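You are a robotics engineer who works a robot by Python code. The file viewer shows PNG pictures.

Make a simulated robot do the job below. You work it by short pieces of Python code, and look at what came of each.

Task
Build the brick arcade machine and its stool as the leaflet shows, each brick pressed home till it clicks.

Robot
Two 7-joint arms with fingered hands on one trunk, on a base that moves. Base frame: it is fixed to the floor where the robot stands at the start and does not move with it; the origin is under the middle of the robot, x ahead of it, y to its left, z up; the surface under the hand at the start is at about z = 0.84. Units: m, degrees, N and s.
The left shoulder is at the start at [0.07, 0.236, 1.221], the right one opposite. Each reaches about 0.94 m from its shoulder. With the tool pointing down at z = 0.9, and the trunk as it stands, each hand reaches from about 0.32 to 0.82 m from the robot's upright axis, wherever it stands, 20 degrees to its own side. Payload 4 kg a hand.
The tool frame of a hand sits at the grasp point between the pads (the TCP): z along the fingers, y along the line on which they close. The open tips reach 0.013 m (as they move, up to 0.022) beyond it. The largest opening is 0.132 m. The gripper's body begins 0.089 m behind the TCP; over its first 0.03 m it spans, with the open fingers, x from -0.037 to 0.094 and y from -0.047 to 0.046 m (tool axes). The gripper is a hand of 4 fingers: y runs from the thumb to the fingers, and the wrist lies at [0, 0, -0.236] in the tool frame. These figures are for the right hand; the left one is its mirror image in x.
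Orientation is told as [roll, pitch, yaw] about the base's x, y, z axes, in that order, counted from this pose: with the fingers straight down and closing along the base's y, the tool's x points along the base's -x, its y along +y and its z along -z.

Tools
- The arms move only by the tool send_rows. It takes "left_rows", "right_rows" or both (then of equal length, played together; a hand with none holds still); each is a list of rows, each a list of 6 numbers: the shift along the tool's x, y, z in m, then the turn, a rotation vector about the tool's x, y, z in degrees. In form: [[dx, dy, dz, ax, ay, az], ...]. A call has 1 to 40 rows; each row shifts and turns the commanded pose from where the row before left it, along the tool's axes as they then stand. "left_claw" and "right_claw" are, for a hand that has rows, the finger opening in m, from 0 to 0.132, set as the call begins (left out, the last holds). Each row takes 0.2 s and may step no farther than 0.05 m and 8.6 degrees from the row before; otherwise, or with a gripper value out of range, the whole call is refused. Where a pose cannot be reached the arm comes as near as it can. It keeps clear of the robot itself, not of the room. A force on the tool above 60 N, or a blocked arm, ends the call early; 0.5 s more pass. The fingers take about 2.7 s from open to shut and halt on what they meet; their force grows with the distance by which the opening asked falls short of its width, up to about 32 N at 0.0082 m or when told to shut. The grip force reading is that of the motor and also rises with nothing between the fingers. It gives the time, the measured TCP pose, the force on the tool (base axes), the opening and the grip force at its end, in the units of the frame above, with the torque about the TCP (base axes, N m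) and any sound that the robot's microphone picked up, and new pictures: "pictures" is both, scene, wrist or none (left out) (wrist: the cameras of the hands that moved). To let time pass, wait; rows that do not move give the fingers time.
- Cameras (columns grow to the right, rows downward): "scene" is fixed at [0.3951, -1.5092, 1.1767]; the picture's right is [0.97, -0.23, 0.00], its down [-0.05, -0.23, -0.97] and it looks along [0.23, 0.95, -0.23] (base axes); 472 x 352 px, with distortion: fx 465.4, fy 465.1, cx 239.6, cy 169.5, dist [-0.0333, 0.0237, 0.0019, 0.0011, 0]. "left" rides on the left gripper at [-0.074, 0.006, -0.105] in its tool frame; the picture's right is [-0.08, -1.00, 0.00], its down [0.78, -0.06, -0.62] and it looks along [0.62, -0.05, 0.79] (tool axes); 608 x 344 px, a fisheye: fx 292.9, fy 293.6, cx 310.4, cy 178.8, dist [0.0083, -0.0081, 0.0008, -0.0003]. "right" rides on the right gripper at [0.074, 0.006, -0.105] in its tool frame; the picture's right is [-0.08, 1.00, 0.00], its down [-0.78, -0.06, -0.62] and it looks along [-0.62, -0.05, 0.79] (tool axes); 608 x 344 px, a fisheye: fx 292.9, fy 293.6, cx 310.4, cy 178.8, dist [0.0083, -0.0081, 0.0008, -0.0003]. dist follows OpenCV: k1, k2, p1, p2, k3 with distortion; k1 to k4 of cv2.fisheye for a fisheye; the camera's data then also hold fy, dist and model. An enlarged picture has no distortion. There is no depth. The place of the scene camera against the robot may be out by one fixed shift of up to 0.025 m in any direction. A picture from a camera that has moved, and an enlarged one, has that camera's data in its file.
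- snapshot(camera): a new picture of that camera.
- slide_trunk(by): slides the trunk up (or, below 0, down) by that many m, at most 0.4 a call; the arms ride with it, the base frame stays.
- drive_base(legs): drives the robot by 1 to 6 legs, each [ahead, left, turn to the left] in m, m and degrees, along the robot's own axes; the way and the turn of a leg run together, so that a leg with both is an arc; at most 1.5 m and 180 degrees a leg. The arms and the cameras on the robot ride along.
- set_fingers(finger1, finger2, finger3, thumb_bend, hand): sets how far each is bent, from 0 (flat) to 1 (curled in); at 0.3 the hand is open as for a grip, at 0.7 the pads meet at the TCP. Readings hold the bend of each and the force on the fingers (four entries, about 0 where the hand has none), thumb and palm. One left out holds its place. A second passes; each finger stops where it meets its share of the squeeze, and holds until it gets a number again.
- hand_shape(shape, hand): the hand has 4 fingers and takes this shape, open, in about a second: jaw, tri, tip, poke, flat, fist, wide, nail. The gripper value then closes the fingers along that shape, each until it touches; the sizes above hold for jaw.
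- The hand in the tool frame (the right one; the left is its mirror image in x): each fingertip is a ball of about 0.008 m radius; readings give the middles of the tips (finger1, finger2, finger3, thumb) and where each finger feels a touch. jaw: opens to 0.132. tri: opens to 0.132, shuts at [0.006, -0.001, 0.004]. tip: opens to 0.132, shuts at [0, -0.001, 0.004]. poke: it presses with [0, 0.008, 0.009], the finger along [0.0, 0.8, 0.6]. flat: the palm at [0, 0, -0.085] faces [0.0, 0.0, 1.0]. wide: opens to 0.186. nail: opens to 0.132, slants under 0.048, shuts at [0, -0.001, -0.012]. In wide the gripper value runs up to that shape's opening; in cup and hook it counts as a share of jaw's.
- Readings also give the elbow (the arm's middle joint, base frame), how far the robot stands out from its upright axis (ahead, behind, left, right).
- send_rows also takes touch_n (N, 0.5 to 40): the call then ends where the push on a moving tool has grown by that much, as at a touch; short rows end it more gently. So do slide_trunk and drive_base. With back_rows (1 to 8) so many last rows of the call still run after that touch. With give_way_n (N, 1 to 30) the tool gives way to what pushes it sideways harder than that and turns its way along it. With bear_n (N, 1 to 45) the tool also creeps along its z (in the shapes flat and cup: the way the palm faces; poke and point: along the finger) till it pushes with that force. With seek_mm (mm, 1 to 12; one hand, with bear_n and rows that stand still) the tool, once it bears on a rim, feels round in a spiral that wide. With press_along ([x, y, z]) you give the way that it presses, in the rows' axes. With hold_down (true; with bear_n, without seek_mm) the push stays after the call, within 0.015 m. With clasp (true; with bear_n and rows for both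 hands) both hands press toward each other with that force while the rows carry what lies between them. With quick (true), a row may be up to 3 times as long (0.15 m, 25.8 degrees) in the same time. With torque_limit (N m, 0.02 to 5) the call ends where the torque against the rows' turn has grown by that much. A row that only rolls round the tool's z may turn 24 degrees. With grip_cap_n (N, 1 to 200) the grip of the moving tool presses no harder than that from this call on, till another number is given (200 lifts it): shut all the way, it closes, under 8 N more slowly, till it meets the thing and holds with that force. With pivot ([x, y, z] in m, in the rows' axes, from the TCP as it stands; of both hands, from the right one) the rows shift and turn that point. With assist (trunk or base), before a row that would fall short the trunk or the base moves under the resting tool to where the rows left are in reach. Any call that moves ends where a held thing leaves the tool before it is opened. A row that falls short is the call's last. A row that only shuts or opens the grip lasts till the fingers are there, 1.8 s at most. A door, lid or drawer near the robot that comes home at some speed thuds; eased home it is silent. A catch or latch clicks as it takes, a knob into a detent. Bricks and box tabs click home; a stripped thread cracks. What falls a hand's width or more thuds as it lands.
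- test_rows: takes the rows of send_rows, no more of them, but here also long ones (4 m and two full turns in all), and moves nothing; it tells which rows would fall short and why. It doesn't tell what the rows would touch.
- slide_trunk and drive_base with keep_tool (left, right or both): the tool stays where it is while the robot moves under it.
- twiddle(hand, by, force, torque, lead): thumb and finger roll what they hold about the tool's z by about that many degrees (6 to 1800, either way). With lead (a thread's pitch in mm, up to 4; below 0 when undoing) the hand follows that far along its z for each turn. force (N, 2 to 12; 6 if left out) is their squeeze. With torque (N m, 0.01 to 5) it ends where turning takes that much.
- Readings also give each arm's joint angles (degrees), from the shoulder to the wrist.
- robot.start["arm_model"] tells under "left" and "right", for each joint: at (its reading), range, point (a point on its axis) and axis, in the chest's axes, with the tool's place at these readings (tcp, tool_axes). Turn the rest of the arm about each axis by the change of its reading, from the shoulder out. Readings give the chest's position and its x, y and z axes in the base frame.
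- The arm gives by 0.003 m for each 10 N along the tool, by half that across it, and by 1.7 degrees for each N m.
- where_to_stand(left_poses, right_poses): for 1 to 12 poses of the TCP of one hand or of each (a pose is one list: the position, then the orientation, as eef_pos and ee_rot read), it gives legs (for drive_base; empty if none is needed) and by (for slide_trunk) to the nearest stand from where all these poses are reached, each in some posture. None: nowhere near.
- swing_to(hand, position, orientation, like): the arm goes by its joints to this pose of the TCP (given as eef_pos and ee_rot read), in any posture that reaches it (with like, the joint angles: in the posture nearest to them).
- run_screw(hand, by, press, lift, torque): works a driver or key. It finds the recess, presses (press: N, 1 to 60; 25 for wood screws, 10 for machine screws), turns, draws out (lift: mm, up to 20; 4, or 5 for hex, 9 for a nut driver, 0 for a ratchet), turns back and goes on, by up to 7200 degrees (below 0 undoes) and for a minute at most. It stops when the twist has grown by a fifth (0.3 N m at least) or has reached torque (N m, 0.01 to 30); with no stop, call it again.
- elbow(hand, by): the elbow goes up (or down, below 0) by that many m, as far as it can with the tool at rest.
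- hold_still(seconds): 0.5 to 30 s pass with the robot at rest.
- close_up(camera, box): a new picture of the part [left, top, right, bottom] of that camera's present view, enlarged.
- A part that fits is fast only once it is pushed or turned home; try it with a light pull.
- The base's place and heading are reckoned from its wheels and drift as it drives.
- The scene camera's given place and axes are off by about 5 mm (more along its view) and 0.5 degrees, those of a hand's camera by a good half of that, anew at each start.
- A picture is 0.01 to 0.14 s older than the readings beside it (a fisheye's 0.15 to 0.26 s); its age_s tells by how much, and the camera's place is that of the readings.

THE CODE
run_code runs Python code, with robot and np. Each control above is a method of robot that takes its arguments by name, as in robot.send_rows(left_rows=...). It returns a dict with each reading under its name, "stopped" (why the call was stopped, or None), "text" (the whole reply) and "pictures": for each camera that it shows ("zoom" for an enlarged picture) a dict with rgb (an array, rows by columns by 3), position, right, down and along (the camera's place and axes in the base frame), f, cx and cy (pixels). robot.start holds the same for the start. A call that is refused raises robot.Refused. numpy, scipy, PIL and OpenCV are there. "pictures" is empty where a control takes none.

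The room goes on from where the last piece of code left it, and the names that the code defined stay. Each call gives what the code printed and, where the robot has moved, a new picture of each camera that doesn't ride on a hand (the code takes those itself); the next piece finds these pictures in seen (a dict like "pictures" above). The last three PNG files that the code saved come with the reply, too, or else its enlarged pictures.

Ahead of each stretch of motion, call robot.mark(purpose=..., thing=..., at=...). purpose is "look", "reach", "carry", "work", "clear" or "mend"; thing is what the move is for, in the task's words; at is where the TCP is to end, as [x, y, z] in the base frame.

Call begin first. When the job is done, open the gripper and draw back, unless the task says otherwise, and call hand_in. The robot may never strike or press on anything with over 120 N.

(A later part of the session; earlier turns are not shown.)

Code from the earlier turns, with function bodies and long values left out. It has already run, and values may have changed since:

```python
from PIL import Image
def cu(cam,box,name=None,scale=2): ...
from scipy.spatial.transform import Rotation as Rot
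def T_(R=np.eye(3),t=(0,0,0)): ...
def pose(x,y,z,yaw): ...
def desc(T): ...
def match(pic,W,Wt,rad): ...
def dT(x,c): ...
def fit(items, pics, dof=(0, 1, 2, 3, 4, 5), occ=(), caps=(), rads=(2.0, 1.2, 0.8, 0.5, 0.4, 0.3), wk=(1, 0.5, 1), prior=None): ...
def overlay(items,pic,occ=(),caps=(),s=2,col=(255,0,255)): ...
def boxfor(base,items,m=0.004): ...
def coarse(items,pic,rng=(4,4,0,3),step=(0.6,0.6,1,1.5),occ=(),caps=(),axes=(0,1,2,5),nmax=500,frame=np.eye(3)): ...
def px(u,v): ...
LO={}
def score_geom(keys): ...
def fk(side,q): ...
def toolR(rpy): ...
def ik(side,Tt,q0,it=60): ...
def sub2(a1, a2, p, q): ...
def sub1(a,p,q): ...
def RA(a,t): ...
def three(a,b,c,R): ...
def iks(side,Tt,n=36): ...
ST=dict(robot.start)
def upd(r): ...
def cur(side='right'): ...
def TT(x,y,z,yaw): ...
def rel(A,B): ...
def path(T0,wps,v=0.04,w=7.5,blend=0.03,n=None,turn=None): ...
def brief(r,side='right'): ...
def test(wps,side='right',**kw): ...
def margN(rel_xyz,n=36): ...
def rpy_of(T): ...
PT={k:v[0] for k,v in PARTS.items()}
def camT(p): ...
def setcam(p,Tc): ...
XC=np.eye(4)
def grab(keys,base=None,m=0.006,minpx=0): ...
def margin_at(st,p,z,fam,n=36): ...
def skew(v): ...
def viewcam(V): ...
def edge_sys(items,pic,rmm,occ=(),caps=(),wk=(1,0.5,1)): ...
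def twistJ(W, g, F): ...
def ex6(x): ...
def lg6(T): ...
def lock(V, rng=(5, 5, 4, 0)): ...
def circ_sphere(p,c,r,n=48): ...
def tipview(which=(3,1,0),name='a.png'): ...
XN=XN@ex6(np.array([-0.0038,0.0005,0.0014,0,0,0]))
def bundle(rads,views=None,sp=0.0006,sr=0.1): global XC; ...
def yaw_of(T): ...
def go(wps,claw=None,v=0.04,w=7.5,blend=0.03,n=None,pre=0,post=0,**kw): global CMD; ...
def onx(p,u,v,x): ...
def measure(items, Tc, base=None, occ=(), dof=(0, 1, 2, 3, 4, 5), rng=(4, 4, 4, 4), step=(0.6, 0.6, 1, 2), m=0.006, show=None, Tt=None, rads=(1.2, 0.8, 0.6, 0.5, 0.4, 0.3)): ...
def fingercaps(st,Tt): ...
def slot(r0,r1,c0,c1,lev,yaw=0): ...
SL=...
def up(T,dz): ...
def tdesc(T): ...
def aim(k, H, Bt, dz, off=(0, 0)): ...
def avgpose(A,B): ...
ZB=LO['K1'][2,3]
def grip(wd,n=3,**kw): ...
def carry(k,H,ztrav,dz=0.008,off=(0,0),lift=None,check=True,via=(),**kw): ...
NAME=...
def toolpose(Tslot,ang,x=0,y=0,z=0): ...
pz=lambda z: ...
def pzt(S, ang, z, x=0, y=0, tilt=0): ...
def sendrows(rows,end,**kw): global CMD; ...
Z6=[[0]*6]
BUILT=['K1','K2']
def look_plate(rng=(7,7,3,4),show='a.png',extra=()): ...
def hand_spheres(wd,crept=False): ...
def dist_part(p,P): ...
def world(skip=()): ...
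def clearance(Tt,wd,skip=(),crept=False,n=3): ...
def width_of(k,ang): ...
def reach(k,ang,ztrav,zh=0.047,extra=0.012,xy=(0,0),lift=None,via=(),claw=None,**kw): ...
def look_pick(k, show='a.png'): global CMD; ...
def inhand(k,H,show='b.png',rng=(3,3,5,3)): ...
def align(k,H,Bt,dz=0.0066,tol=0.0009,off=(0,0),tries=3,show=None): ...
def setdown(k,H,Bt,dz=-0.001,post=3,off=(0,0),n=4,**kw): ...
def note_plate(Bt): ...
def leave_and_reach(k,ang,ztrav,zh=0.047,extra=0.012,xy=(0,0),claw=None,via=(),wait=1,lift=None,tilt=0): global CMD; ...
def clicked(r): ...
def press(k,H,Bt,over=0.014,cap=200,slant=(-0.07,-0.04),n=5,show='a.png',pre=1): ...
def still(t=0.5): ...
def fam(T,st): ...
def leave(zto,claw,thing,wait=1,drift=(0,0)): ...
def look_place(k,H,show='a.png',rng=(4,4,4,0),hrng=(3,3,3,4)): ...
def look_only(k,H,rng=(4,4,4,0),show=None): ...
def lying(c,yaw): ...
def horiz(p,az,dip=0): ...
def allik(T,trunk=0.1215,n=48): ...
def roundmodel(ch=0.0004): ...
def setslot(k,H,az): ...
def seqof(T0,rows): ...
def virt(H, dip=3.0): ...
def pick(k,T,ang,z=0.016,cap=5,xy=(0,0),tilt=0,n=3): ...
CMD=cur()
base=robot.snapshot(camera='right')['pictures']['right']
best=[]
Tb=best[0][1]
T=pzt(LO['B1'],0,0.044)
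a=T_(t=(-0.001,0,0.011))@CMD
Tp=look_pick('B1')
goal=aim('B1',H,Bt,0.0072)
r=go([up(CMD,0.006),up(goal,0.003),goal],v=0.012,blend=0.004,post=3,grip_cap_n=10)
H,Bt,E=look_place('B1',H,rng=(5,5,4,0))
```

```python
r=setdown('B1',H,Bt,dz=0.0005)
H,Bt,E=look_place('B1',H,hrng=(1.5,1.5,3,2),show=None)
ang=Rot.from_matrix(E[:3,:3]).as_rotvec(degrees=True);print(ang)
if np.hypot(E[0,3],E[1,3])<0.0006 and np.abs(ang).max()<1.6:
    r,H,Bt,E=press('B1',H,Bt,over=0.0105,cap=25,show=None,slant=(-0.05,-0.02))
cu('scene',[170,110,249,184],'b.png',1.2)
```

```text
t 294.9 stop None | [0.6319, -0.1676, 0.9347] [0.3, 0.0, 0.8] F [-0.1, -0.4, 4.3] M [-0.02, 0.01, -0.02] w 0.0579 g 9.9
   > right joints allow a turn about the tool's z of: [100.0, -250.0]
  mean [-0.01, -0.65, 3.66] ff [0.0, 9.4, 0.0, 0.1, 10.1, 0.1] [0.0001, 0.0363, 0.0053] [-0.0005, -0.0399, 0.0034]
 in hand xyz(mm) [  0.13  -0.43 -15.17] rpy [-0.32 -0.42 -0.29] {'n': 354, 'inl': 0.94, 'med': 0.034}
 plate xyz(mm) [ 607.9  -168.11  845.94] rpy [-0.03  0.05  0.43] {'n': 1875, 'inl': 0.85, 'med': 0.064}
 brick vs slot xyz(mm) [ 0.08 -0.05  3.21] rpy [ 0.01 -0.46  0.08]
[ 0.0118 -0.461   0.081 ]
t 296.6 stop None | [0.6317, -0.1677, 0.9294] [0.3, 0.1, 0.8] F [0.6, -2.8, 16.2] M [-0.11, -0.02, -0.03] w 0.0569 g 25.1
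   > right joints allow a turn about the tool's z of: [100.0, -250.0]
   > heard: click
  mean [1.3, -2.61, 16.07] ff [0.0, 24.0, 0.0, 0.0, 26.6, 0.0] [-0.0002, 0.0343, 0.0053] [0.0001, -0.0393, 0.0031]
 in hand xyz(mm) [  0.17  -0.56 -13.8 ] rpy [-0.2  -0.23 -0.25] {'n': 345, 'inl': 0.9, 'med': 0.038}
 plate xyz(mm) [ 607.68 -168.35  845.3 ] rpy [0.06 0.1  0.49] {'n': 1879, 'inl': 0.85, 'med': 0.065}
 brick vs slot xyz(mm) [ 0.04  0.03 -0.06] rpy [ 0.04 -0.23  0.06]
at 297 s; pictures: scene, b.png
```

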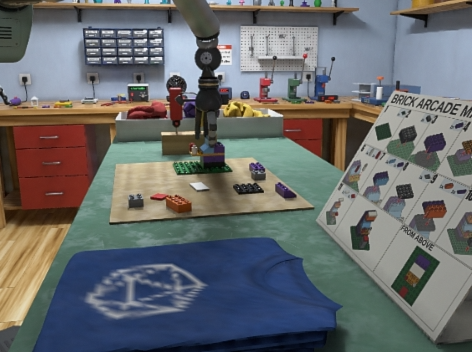

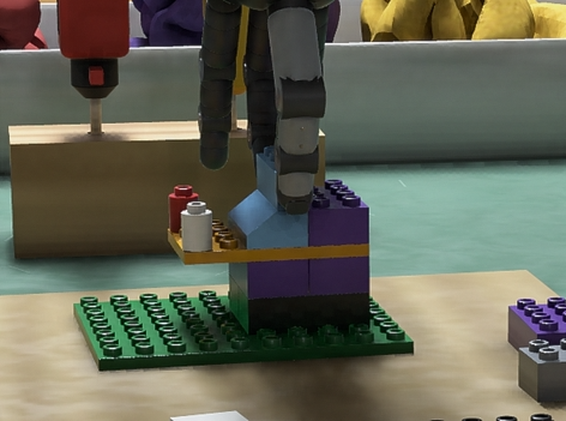

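```python
note_plate(Bt);BUILT.append('B1')
r=leave_and_reach('P4',0,0.972,zh=0.05,claw=0.0705,xy=(0.002,0.001),tilt=2)
Tp=look_pick('P4')
D,i,im=measure([(PT['G1'],LO['G1'])],CMD@XN@XC,dof=(0,1,2,5),rng=(5,5,3,3),step=(.6,.6,1,1.5),show='b.png',m=0.008);G1m=D@LO['G1'];print(desc(G1m),i)
if i['inl']>0.6: LO['G1']=pose(G1m[0,3],G1m[1,3],Tp[2,3],yaw_of(G1m))
LO['P4']=Tp;print(r['right_fingertips'])
for x in(0,0.002,0.004):
  for y in(0,0.001):
    for tilt in(0,2,3.5):
        T=pzt(Tp,0,0.017,x,y,tilt);print(x,y,tilt,clearance(T,0.0705,n=2))
```

```text
t 299.7 stop None | [0.757, -0.2485, 0.8947] [-1.8, 0.1, -0.8] F [0.1, 0.1, -0.6] M [0.01, 0.02, 0.0] w 0.0709 g 0.0
   > right joints allow a turn about the tool's z of: [140.0, -230.0]
  mean [-0.13, -0.16, 0.04] ff [0.0, 0.1, 0.0, 0.1, 0.1, 0.0] [0.0001, 0.0438, 0.0045] [-0.0003, -0.0449, 0.0038]
 part xyz(mm) [ 756.03 -250.28  845.92] rpy [ 0.    0.   -1.25] {'n': 561, 'inl': 0.97, 'med': 0.028} moved [ 0.2 -0.7 -0.4]
xyz(mm) [ 739.81 -323.26  845.81] rpy [0.   0.   2.37] {'n': 364, 'inl': 0.95, 'med': 0.031}
[[0.0233, 0.1022, -0.0118], [0.0001, 0.0438, 0.0045], [-0.0224, 0.1021, -0.0126], [-0.0003, -0.0449, 0.0038]]
0 0 0 [(-0.5, 'G1', 'thumb'), (3.6, 'P4', 'finger')]
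0 0 2 [(0.7, 'G1', 'thumb'), (3.2, 'P4', 'thumb')]
0 0 3.5 [(1.5, 'G1', 'thumb'), (2.9, 'P4', 'thumb')]
0 0.001 0 [(0.4, 'G1', 'thumb'), (2.5, 'P4', 'thumb')]
0 0.001 2 [(1.7, 'G1', 'thumb'), (2.2, 'P4', 'thumb')]
0 0.001 3.5 [(1.9, 'P4', 'thumb'), (2.5, 'G1', 'thumb')]
0.002 0 0 [(-0.3, 'G1', 'thumb'), (3.5, 'P4', 'finger')]
0.002 0 2 [(0.9, 'G1', 'thumb'), (3.2, 'P4', 'thumb')]
0.002 0 3.5 [(1.7, 'G1', 'thumb'), (2.9, 'P4', 'thumb')]
0.002 0.001 0 [(0.6, 'G1', 'thumb'), (2.6, 'P4', 'thumb')]
0.002 0.001 2 [(1.8, 'G1', 'thumb'), (2.2, 'P4', 'thumb')]
0.002 0.001 3.5 [(1.9, 'P4', 'thumb'), (2.6, 'G1', 'thumb')]
0.004 0 0 [(0.2, 'G1', 'thumb'), (3.5, 'P4', 'thumb')]
0.004 0 2 [(1.4, 'G1', 'thumb'), (3.2, 'P4', 'thumb')]
0.004 0 3.5 [(2.2, 'G1', 'thumb'), (2.9, 'P4', 'thumb')]
0.004 0.001 0 [(1.1, 'G1', 'thumb'), (2.5, 'P4', 'thumb')]
0.004 0.001 2 [(2.2, 'P4', 'thumb'), (2.3, 'G1', 'thumb')]
0.004 0.001 3.5 [(1.9, 'P4', 'thumb'), (3.1, 'G1', 'thumb')]
at 300 s; pictures: scene, a.png, b.png
```

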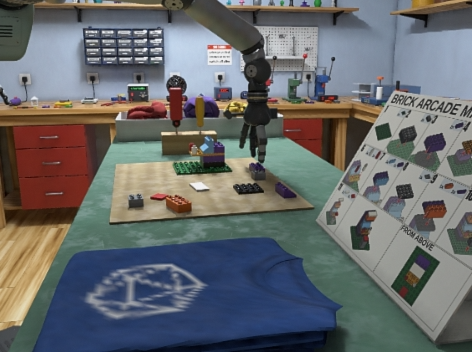

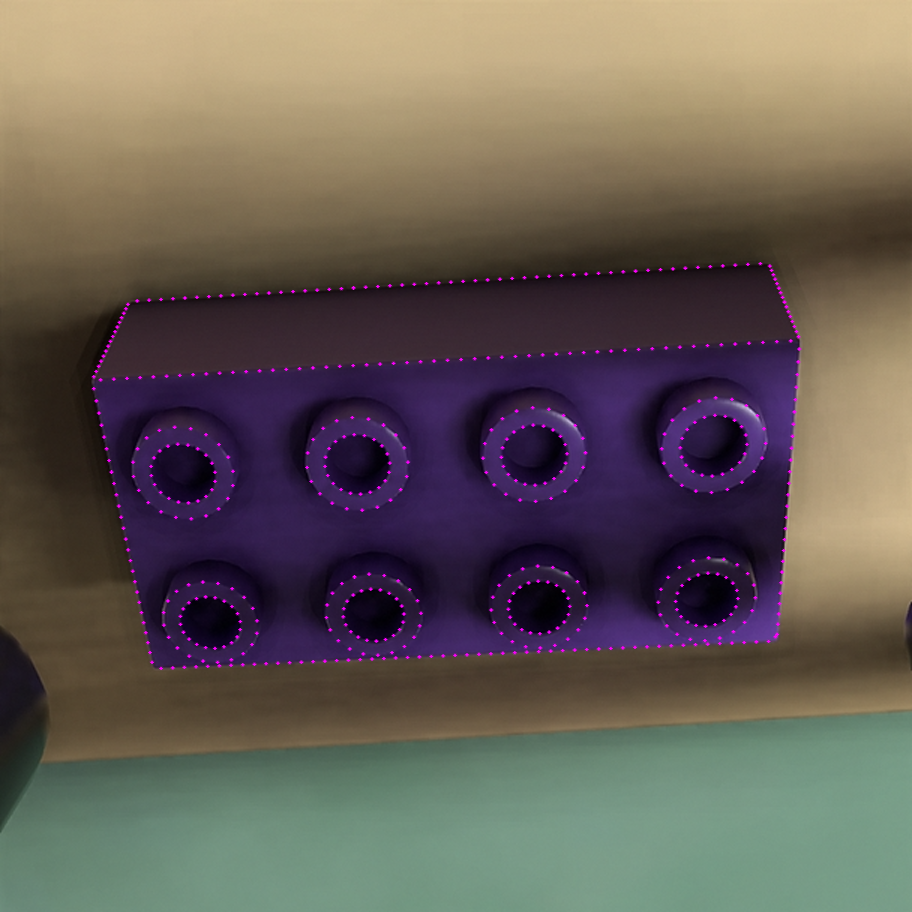

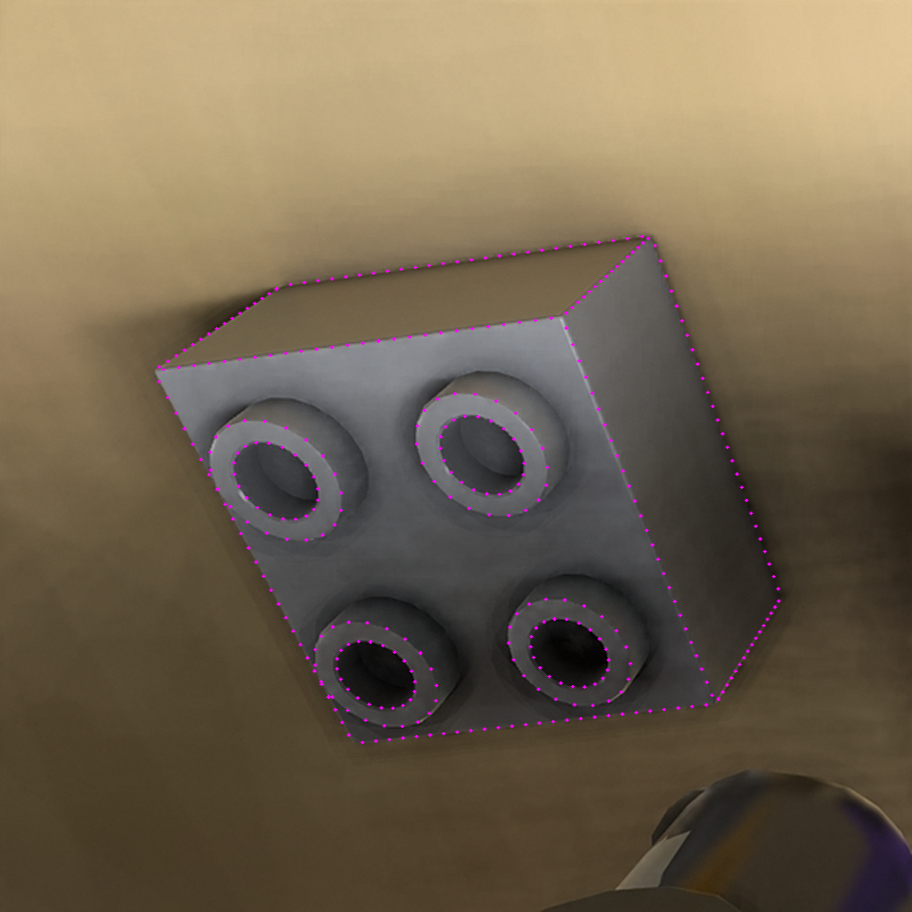

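```python
H=pick('P4',Tp,0,z=0.0172,cap=7,xy=(0.001,0.001),tilt=2.3)
H=inhand('P4',H,show=None)
r=carry('P4',H,0.953,dz=0.012,lift=0.90,off=(0.006,0),v=0.03,via=[TT(0.715,-0.2,0.953,0)],grip_cap_n=11)
H,Bt,E=look_place('P4',H,rng=(6,6,4,0))
```

```text
t 300.9 stop None | [0.7561, -0.2466, 0.8636] [-2.3, 0.5, -1.3] F [1.1, 0.6, 0.7] M [0.0, -0.01, 0.03] w 0.0709 g 0.0
   > right joints allow a turn about the tool's z of: [140.0, -230.0]
t 302.6 stop None | [0.7562, -0.2465, 0.8636] [-2.4, 0.3, -1.3] F [-0.1, 0.4, -0.2] M [0.0, 0.02, 0.01] w 0.059 g 7.0
   > right joints allow a turn about the tool's z of: [140.0, -230.0]
  mean [0.04, -0.01, 0.08] ff [0.0, 6.4, 0.0, 0.1, 6.4, 0.0] [[0.0226, 0.0888, -0.0012], [0.0006, 0.0368, 0.0042], [-0.0227, 0.0892, -0.0005], [0.0, -0.0402, 0.0031]] [None, [-0.0002, 0.0319, 0.0042], None, [-0.0004, -0.0322, 0.0025]]
 in hand xyz(mm) [ -1.06   0.6  -17.27] rpy [ 2.4  -0.45  0.13] {'n': 537, 'inl': 0.97, 'med': 0.03}
t 304.9 stop None | [0.6619, -0.1675, 0.9459] [-2.4, 0.8, 0.1] F [1.0, 1.0, 0.4] M [0.01, 0.01, 0.0] w 0.0724 g 11.1
   > right joints allow a turn about the tool's z of: [110.0, -250.0]
 in hand xyz(mm) [ -0.96   0.64 -16.95] rpy [ 1.56 -0.54  0.13] {'n': 536, 'inl': 0.96, 'med': 0.027}
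 plate xyz(mm) [ 606.53 -169.35  846.72] rpy [0.14 0.02 0.46] {'n': 1557, 'inl': 0.83, 'med': 0.056}
 brick vs slot xyz(mm) [ 6.16  1.55 11.85] rpy [-0.98  0.25 -0.2 ]
at 305 s; pictures: scene, a.png
```

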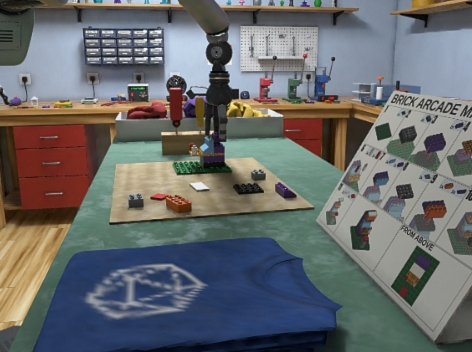

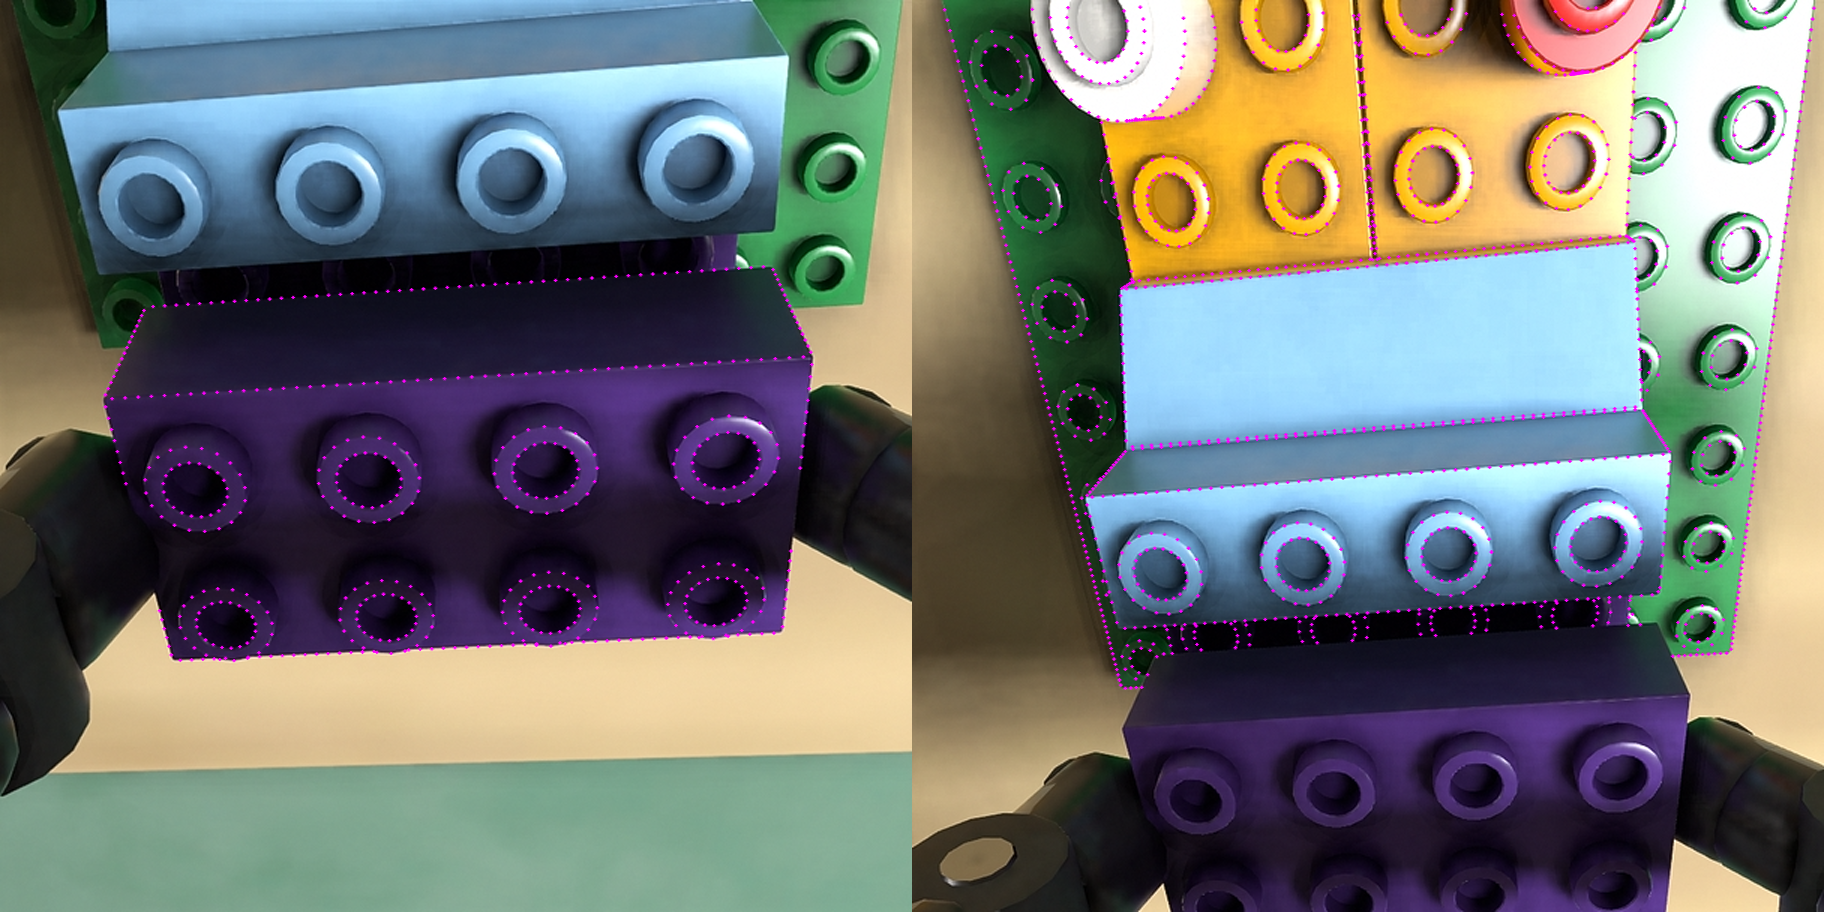

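```python
print(r['right_fingertips'],r['right_finger forces'],r['right_bend'])
H,Bt,E=align('P4',H,Bt,off=(0.0005,0),tol=0.0011)
r=setdown('P4',H,Bt,dz=0.0005)
H,Bt,E=look_place('P4',H,hrng=(1.5,1.5,3,2),show=None)
ang=Rot.from_matrix(E[:3,:3]).as_rotvec(degrees=True);print(ang,r['right_fingertips'])
if np.hypot(E[0,3],E[1,3])<0.0006 and np.abs(ang).max()<1.6:
    r,H,Bt,E=press('P4',H,Bt,over=0.015,show=None,slant=(-0.06,-0.02))
cu('scene',[170,110,249,184],'b.png',1.2)
```

```text
[[0.0232, 0.0783, 0.0037], [0.0006, 0.0368, 0.0042], [-0.0235, 0.0776, 0.0044], [0.0003, -0.039, 0.0044]] [0.1, 10.8, 0.1, 0.0, 10.8, 0.0] [0.26, 0.53, 0.27, 0.46]
t 306.0 stop None | [0.6569, -0.1673, 0.94] [-1.4, 0.5, 0.3] F [0.1, 0.2, -1.2] M [0.0, -0.01, -0.04] w 0.0724 g 10.9
   > right joints allow a turn about the tool's z of: [110.0, -250.0]
 in hand xyz(mm) [ -1.09   0.65 -16.87] rpy [ 1.59 -0.4   0.15] {'n': 535, 'inl': 0.86, 'med': 0.025}
 plate xyz(mm) [ 607.15 -167.65  845.41] rpy [0.09 0.03 0.65] {'n': 1601, 'inl': 0.86, 'med': 0.057}
 brick vs slot xyz(mm) [0.46 0.15 7.35] rpy [ 0.1   0.07 -0.19]
t 307.5 stop None | [0.6565, -0.1683, 0.9371] [-1.6, 0.2, 0.5] F [0.5, -1.1, 5.9] M [0.01, 0.02, 0.01] w 0.0724 g 11.2
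   > right joints allow a turn about the tool's z of: [110.0, -250.0]
  mean [0.56, -1.48, 5.62] ff [0.0, 11.0, 0.0, 0.1, 12.1, 0.0] [0.0006, 0.0368, 0.0042] [0.0, -0.039, 0.0029]
 in hand xyz(mm) [ -1.16   0.47 -16.21] rpy [1.78 0.21 0.19] {'n': 532, 'inl': 0.84, 'med': 0.025}
 plate xyz(mm) [ 606.52 -168.15  846.36] rpy [0.03 0.05 0.52] {'n': 1584, 'inl': 0.86, 'med': 0.056}
 brick vs slot xyz(mm) [ 0.69 -0.55  4.17] rpy [0.15 0.36 0.17]
[0.1453 0.3651 0.1677] [[0.0232, 0.0783, 0.0037], [0.0006, 0.0368, 0.0042], [-0.0235, 0.0776, 0.0044], [0.0, -0.039, 0.0029]]
at 308 s; pictures: scene, b.png
```

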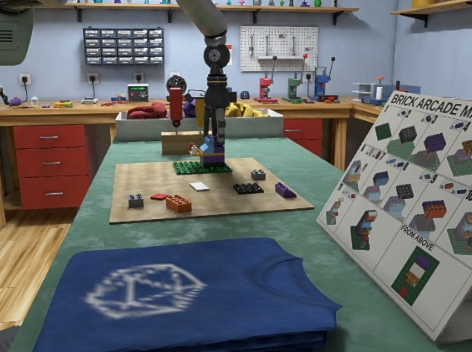

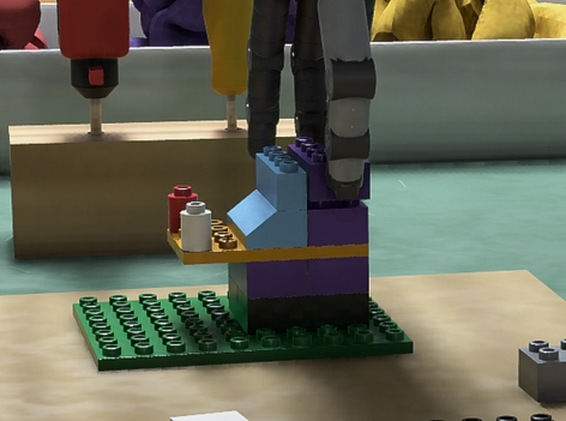

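```python
def nudge(k,H,Bt,E,ease=0.0026,gain=1.15,down=0.0):
    S=CMD@Bt@SL[k];dl=-E[:3,3]*gain;dl[2]=0;a=up(T_(t=S[:3,:3]@dl)@CMD,ease);c=up(a,-ease-down)
    r=sendrows(path(CMD,[a],n=1)+Z6+path(a,[c],n=2)+Z6*2,c)
    return look_place(k,H,hrng=(1.5,1.5,3,2),show=None)
def centred(E):
    ang=Rot.from_matrix(E[:3,:3]).as_rotvec(degrees=True);return np.hypot(E[0,3],E[1,3])<0.00055 and np.abs(ang).max()<1.6 and E[2,3]<0.0039
H,Bt,E=nudge('P4',H,Bt,E)
if centred(E):
    r,H,Bt,E=press('P4',H,Bt,over=0.015,show=None,slant=(-0.06,0.0))
cu('scene',[170,110,249,184],'b.png',1.2)
```

```text
t 308.8 stop None | [0.6574, -0.1678, 0.9362] [-1.6, 0.2, 0.5] F [0.5, -0.9, 4.9] M [0.0, 0.0, -0.01] w 0.0724 g 11.5
   > right joints allow a turn about the tool's z of: [110.0, -250.0]
  mean [0.01, -1.07, 4.8] ff [0.0, 10.9, 0.1, 0.0, 12.0, 0.1] [0.0006, 0.0368, 0.0042] [0.0, -0.039, 0.0029]
 in hand xyz(mm) [ -1.27   0.39 -16.35] rpy [1.74 0.28 0.09] {'n': 533, 'inl': 0.85, 'med': 0.024}
 plate xyz(mm) [ 608.09 -168.2   846.01] rpy [0.07 0.03 0.5 ] {'n': 1604, 'inl': 0.85, 'med': 0.057}
 brick vs slot xyz(mm) [-0.05 -0.01  3.47] rpy [0.07 0.46 0.09]
t 310.5 stop None | [0.6552, -0.168, 0.9312] [-1.4, -0.2, 0.5] F [3.0, -4.6, 24.0] M [0.03, -0.01, 0.0] w 0.0569 g 32.3
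   > right joints allow a turn about the tool's z of: [110.0, -250.0]
   > heard: click
  mean [2.2, -4.74, 24.68] ff [0.0, 31.8, 0.1, 0.0, 37.0, 0.0] [-0.0005, 0.0347, 0.0036] [0.0, -0.039, 0.0029]
 in hand xyz(mm) [ -1.09  -0.3  -13.93] rpy [1.7  0.26 0.16] {'n': 531, 'inl': 0.84, 'med': 0.022}
 plate xyz(mm) [ 606.22 -168.93  846.86] rpy [0.21 0.03 0.58] {'n': 1601, 'inl': 0.84, 'med': 0.058}
 brick vs slot xyz(mm) [-0.09  0.05  0.05] rpy [0.09 0.02 0.07]
at 311 s; pictures: scene, b.png
```

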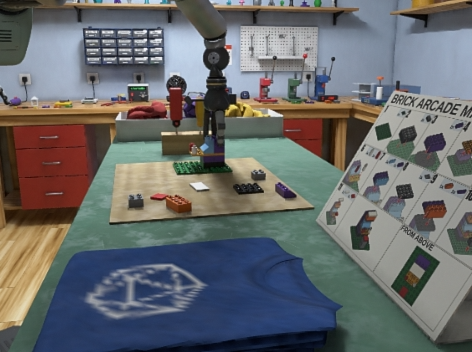

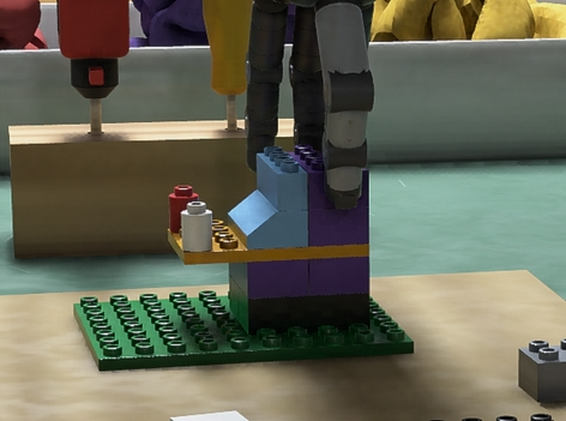

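```python
note_plate(Bt);BUILT.append('P4')
import linecache,os,glob
print(os.getcwd(),len(glob.glob('*.png')),sorted(glob.glob('*.png'))[-10:])
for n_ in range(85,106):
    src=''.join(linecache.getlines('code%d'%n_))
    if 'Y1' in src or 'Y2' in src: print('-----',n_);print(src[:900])
```

```text
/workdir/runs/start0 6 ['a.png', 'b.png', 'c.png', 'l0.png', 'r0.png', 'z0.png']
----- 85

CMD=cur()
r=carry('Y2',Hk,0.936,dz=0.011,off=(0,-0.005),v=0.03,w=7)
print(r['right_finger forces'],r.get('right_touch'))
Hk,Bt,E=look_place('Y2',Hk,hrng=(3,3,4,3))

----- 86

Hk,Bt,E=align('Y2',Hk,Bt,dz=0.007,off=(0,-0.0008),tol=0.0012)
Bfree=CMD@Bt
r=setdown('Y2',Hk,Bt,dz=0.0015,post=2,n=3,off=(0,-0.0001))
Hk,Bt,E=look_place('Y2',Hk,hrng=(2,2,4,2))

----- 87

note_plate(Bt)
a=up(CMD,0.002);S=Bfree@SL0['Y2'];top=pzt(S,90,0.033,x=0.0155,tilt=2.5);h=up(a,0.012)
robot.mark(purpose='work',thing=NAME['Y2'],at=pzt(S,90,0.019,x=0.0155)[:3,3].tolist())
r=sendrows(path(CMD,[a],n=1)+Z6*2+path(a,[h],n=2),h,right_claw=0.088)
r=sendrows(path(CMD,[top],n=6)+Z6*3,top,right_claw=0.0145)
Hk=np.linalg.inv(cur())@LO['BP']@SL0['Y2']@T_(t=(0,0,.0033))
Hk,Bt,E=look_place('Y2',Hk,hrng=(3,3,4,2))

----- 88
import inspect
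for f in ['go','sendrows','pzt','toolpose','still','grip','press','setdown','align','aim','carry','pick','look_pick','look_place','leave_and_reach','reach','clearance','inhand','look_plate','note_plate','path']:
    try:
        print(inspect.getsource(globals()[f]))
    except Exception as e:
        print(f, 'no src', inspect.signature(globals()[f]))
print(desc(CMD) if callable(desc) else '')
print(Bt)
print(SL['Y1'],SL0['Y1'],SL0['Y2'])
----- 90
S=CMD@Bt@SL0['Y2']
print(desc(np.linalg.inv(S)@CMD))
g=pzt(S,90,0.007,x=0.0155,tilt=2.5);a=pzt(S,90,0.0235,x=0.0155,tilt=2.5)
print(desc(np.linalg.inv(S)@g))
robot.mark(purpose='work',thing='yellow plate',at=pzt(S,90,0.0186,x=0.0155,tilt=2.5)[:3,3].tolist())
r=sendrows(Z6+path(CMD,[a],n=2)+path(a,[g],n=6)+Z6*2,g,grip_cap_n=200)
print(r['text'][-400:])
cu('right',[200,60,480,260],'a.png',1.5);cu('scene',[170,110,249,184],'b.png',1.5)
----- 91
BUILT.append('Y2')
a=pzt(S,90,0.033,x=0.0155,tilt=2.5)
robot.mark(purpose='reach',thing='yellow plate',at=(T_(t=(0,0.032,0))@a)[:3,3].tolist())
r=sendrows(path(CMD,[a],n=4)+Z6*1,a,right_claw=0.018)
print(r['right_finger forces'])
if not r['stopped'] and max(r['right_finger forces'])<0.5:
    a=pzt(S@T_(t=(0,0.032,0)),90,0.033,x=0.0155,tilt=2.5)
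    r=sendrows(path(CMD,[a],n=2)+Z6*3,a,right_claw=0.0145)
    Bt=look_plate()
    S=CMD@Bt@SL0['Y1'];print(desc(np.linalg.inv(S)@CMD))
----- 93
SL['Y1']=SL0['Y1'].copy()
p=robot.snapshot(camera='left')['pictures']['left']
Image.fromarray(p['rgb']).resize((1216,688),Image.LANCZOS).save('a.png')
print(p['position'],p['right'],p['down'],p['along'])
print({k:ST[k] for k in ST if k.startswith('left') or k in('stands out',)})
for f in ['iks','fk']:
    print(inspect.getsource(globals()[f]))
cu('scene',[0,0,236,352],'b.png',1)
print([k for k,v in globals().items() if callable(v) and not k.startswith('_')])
at 311 s; pictures: none, as the robot has not moved
```

```python
LO['KP']=pose(LO['KP'][0,3]-0.0015,LO['KP'][1,3]-0.0015,ZB,yaw_of(LO['KP']))
r=leave_and_reach('KP',0,0.93,zh=0.04,claw=0.075,lift=0.975,via=[TT(0.668,-0.28,0.972,0)])
Tp=look_pick('KP')
D,i,im=measure([(PT['G1'],LO['G1'])],CMD@XN@XC,dof=(0,1,2,5),rng=(5,5,3,3),step=(.6,.6,1,1.5),show=None,m=0.008);G1m=D@LO['G1'];print(desc(G1m),i)
LO['KP']=Tp
print(clearance(pzt(Tp,0,0.0125),0.075,n=3),clearance(pzt(Tp,0,0.0125),0.05,skip=('KP',),crept=True,n=3))
```

```text
t 314.3 stop None | [0.6884, -0.4244, 0.8869] [-0.5, 0.4, 0.0] F [0.1, 0.3, 0.1] M [0.01, 0.03, -0.02] w 0.0764 g 0.1
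   > right joints allow a turn about the tool's z of: [140.0, -210.0]
  mean [0.21, 0.07, 0.09] ff [0.1, 0.1, 0.0, 0.0, 0.0, 0.0] [-0.0002, 0.0462, 0.0048] [-0.0007, -0.0477, 0.0041]
 part xyz(mm) [ 686.97 -423.3   846.09] rpy [ 0.   0.  -0.1] {'n': 911, 'inl': 0.96, 'med': 0.033} moved [ 1.3  0.9 -0.2]
xyz(mm) [ 741.67 -320.91  845.05] rpy [0.   0.   2.71] {'n': 29, 'inl': 1.0, 'med': 0.012}
[(5.8, 'KP', 'finger'), (6.7, 'G1', 'spare'), (49.8, 'PS', 'thumb')] [(6.7, 'G1', 'crept'), (49.5, 'PS', 'thumb'), (73.6, 'TW', 'crept')]
at 314 s; pictures: scene, a.png
```

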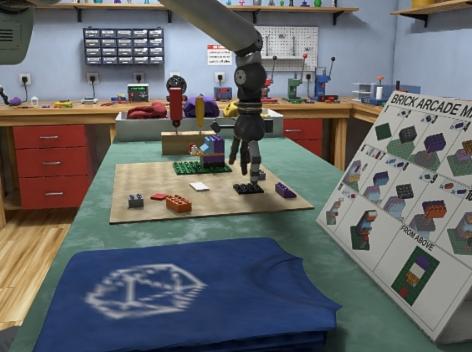

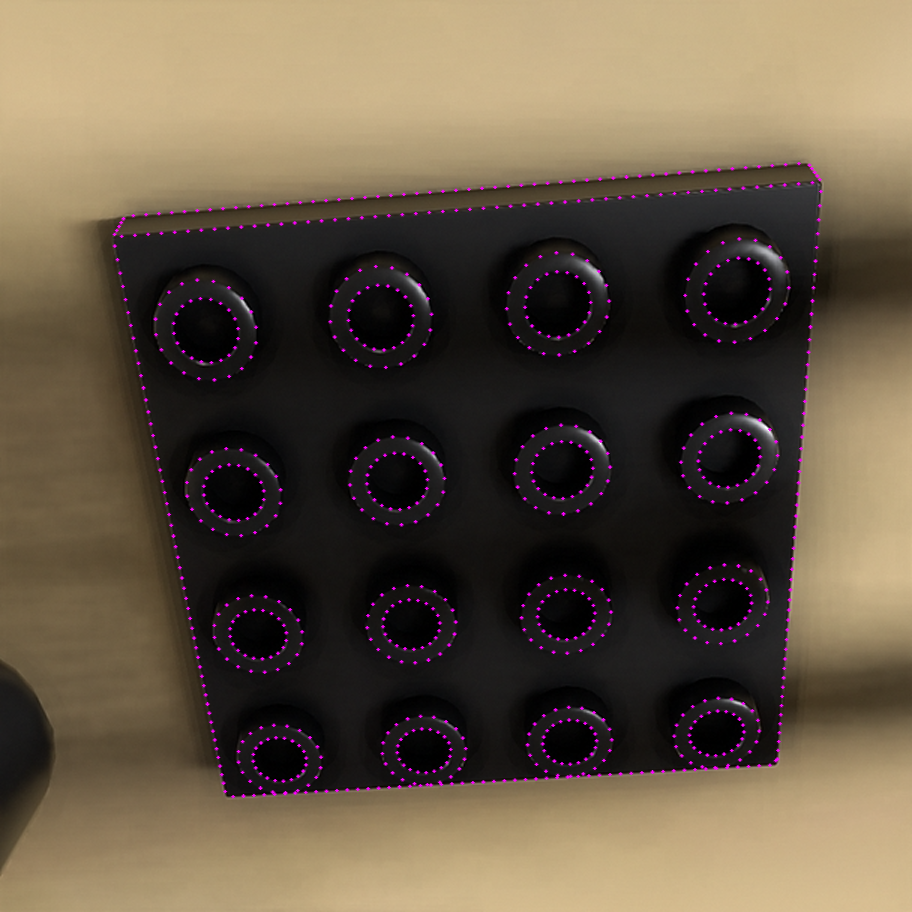

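```python
g=pzt(Tp,0,0.0118,0,0.0003,0.0);a=pzt(Tp,0,0.0165,0,0.0003,0.0)
r=sendrows(path(CMD,[a],n=3)+path(a,[g],n=2)+Z6*2,g)
print(r['right_fingertips'],r.get('right_touch'))
H=inhand('KP',np.linalg.inv(cur())@Tp,show=None)
```

```text
t 315.7 stop None | [0.6852, -0.4221, 0.8581] [0.3, 0.2, 0.1] F [0.0, -0.6, 5.9] M [0.13, 0.03, 0.02] w 0.0754 g 0.0
   > right joints allow a turn about the tool's z of: [140.0, -210.0]
  mean [0.35, -0.14, 5.43] ff [0.1, 4.4, 0.0, 0.0, 1.6, 0.0] [-0.0005, 0.0443, 0.0054] [-0.0007, -0.0477, 0.0041]
[[0.0227, 0.1018, -0.0112], [-0.0005, 0.0443, 0.0054], [-0.0236, 0.1021, -0.0119], [-0.0007, -0.0477, 0.0041]] [None, [-0.0008, 0.0468, 0.0146], None, [-0.0012, -0.0531, 0.013]]
 in hand xyz(mm) [ -0.07  -1.85 -13.74] rpy [-0.25 -0.23 -0.15] {'n': 897, 'inl': 0.94, 'med': 0.033}
at 316 s; pictures: scene, 893_zoom.png
```

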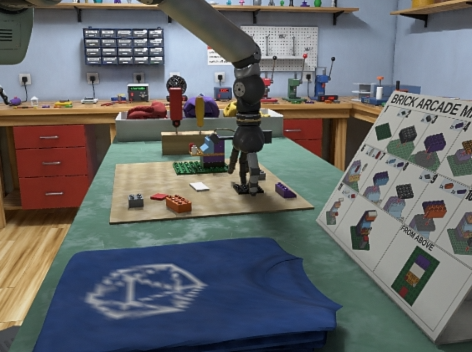

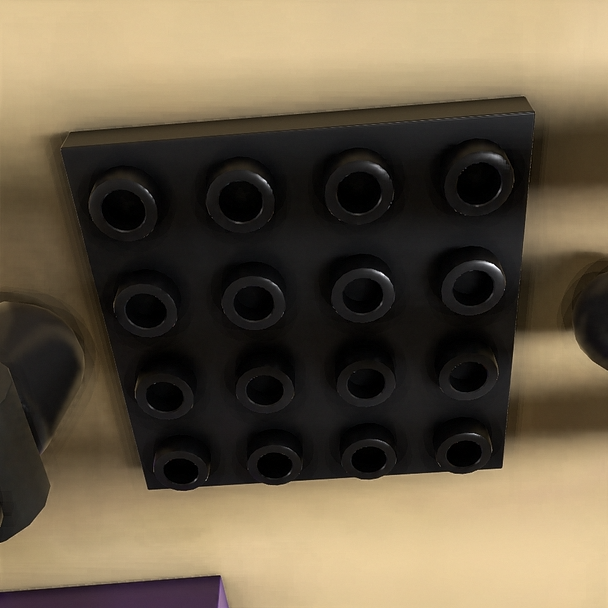

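```python
g=up(CMD,0.0016)
r=sendrows(path(CMD,[g],n=1)+Z6*6,g,right_claw=0.0,grip_cap_n=5);print(r.get('right_touch'))
H=inhand('KP',H,show=None)
robot.mark(purpose='carry',thing=NAME['KP'],at=(LO['BP']@SL['KP']@np.linalg.inv(H))[:3,3].tolist())
r=go([up(CMD,0.011)],v=0.004,post=4);print(r['right_mean force'],r['right_finger forces'],r['right_fingertips'],r.get('right_touch'))
H=inhand('KP',H,show='a.png',rng=(3,3,8,3))
cu('scene',[215,160,285,210],'b.png',1.5)
```

```text
t 317.6 stop None | [0.6841, -0.423, 0.8612] [0.1, 0.3, 0.1] F [0.6, 0.4, 2.9] M [-0.01, 0.02, 0.05] w 0.0575 g 4.9
   > right joints allow a turn about the tool's z of: [140.0, -210.0]
  mean [-0.04, -0.11, 2.91] ff [0.1, 4.0, 0.0, 0.1, 3.8, 0.0] [-0.0004, 0.0371, 0.005] [0.0005, -0.0369, 0.0036]
[None, [-0.0002, 0.0324, 0.0084], None, [0.0, -0.0309, 0.0083]]
 in hand xyz(mm) [  0.62   1.22 -14.22] rpy [ 0.03 -0.37 -0.24] {'n': 868, 'inl': 0.95, 'med': 0.036}
t 319.9 stop None | [0.6839, -0.4231, 0.8692] [0.1, 0.3, 0.1] F [-0.6, 0.1, -0.7] M [0.01, -0.01, -0.02] w 0.0416 g 4.7
   > right joints allow a turn about the tool's z of: [140.0, -210.0]
[0.0, 0.02, -0.16] [0.0, 3.5, 0.0, 0.0, 3.6, 0.0] [[0.0239, 0.0861, 0.0009], [-0.0002, 0.0282, 0.0051], [-0.0223, 0.0911, -0.0032], [-0.0003, -0.0287, 0.003]] [None, [0.002, 0.0286, 0.0141], None, [-0.0013, -0.0324, 0.0132]]
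 in hand xyz(mm) [  0.87  -2.83 -20.94] rpy [ 3.16 -0.51 -0.89] {'n': 753, 'inl': 0.93, 'med': 0.041}
at 320 s; pictures: scene, a.png, b.png
```

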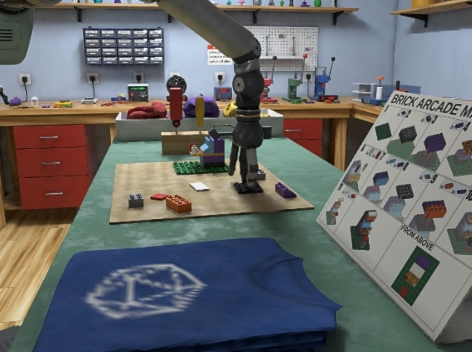

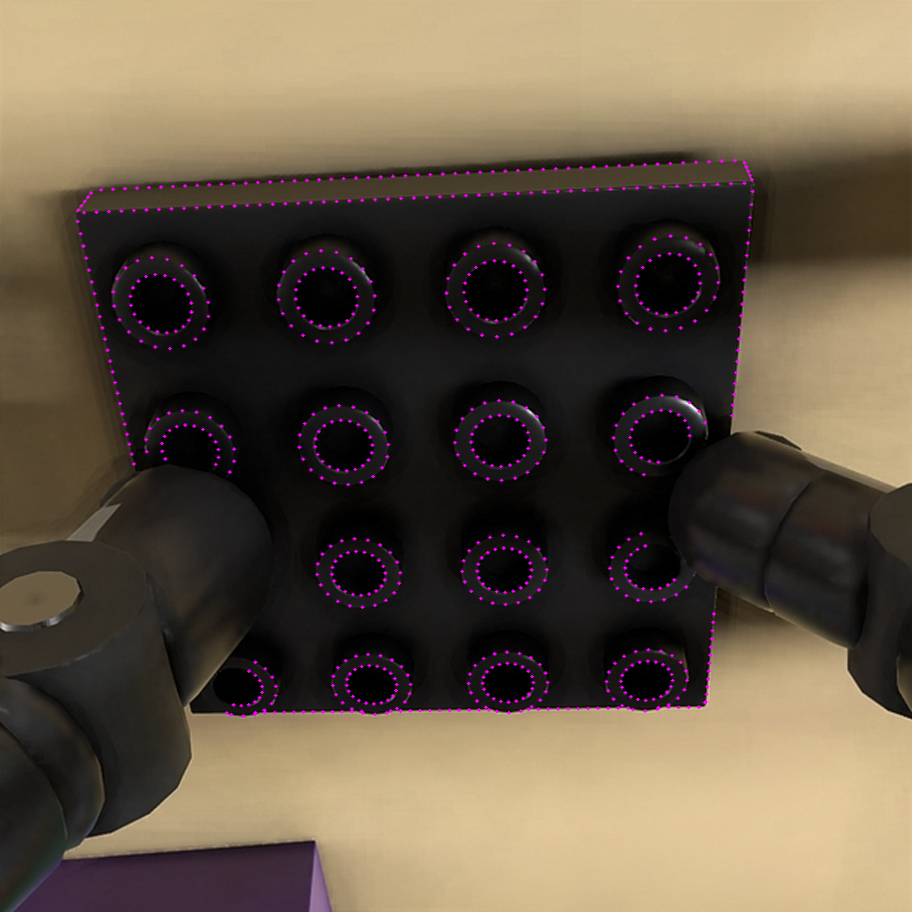

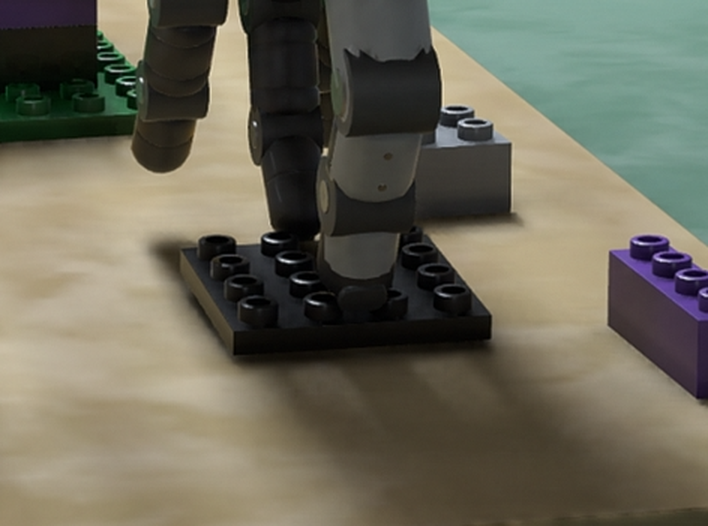

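```python
H0=H.copy()
r=go([T_(t=(-0.003,0.01,0.012))@CMD],v=0.005,post=4);print(r['right_mean force'],r['right_finger forces'],r['right_fingertips'],r.get('right_touch'))
H=inhand('KP',H,show='a.png',rng=(3,3,5,3))
cu('scene',[215,160,285,210],'b.png',1.5)
```

```text
t 321.8 stop None | [0.6806, -0.4124, 0.8831] [0.1, 0.3, 0.1] F [-0.4, 0.4, 0.3] M [0.01, -0.02, 0.01] w 0.0416 g 4.9
   > right joints allow a turn about the tool's z of: [140.0, -210.0]
[0.06, -0.04, -0.25] [0.0, 3.5, 0.0, 0.0, 3.6, 0.0] [[0.0239, 0.0861, 0.0009], [-0.0002, 0.0282, 0.0051], [-0.0223, 0.0911, -0.0032], [-0.0003, -0.0287, 0.003]] [None, [0.0014, 0.0288, 0.014], None, [-0.0004, -0.0326, 0.0126]]
 in hand xyz(mm) [  0.87  -2.83 -20.92] rpy [ 3.13 -0.49 -0.88] {'n': 753, 'inl': 0.94, 'med': 0.038}
at 322 s; pictures: scene, a.png, b.png
```

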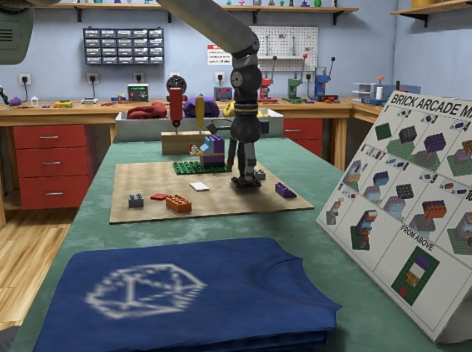

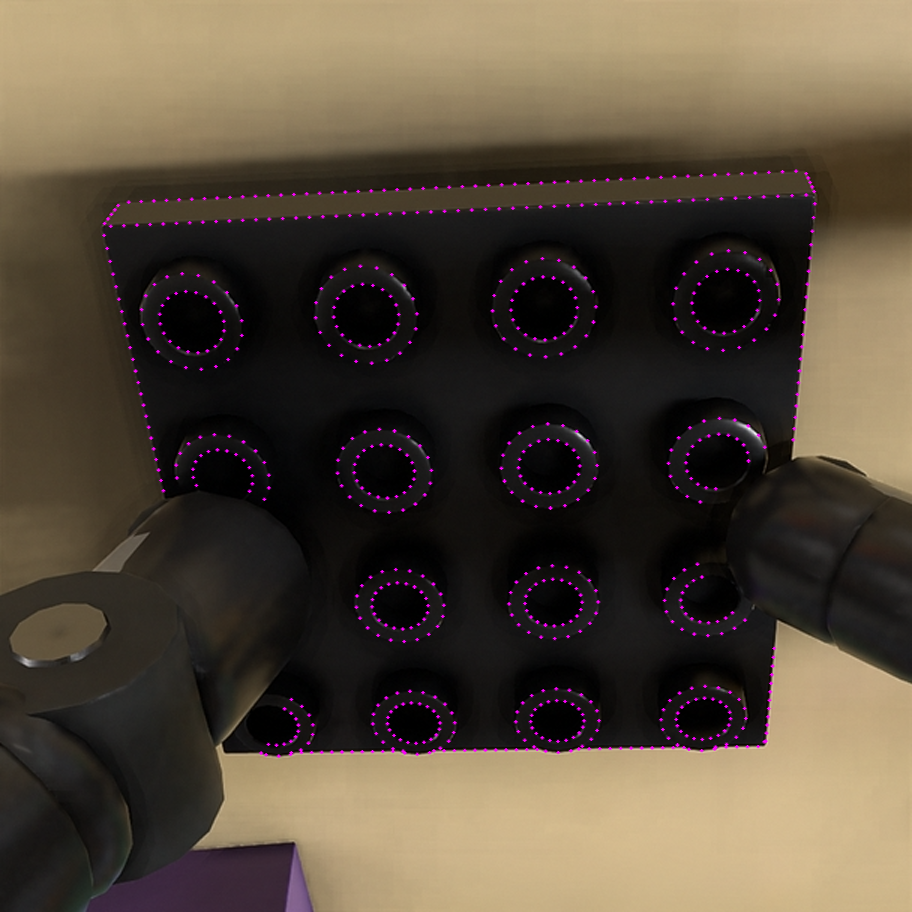

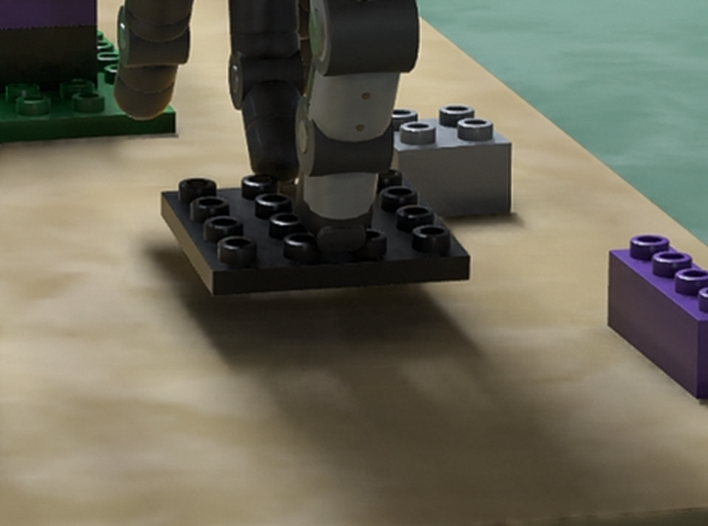

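```python
goal=LO['BP']@SL['KP']@T_(t=(0,0,0.011))@np.linalg.inv(H);print(desc(goal))
v1=CMD.copy();v1[:3,3]=(0.665,-0.36,0.90);v2=goal.copy();v2[:3,3]=(0.648,-0.315,0.972);c_=goal.copy();c_[2,3]=0.973
wps=[v1,v2,c_,goal];rows=path(CMD,wps,v=0.026)
print(len(rows),min(clearance(X_,0.042,skip=('KP',),crept=True,n=1)[0] for X_ in seqof(CMD,rows)))
t=robot.test_rows(right_rows=rows)['text'];print(t)
if t.startswith('every'):
    r=sendrows(rows+Z6*3,goal);print(r['right_joint angles'])
    H,Bt,E=look_place('KP',H,rng=(6,6,4,0),hrng=(2,2,3,2))
```

```text
xyz(mm) [ 637.44 -164.65  967.66] rpy [-176.88   -0.53 -178.57]
13 (14.0, 'B1', 'finger')
every row is in reach
right fingertips at the last pose, as now bent (base frame): [[0.609, -0.079, 0.963], [0.634, -0.135, 0.962], [0.655, -0.073, 0.966], [0.635, -0.193, 0.967]]
t 325.7 stop None | [0.6344, -0.1645, 0.9695] [-2.9, 0.4, 1.3] F [-0.1, 0.0, 0.1] M [-0.02, -0.04, 0.0] w 0.0416 g 4.8
   > right joints allow a turn about the tool's z of: [100.0, -250.0]
  mean [-0.1, 0.13, -0.12] ff [0.0, 3.5, 0.0, 0.0, 3.6, 0.1] [-0.0002, 0.0282, 0.0051] [-0.0003, -0.0287, 0.003]
[101.2, 49.0, -117.5, 93.0, -73.5, 5.9, 72.3]
 in hand xyz(mm) [  0.91  -2.78 -20.92] rpy [ 3.09 -0.54 -0.84] {'n': 752, 'inl': 0.93, 'med': 0.036}
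 plate xyz(mm) [ 606.48 -168.49  846.4 ] rpy [ 0.03 -0.07  0.28] {'n': 1440, 'inl': 0.83, 'med': 0.066}
 brick vs slot xyz(mm) [-3.11  0.08 12.71] rpy [ 0.15 -0.12  0.2 ]
at 326 s; pictures: scene, a.png
```

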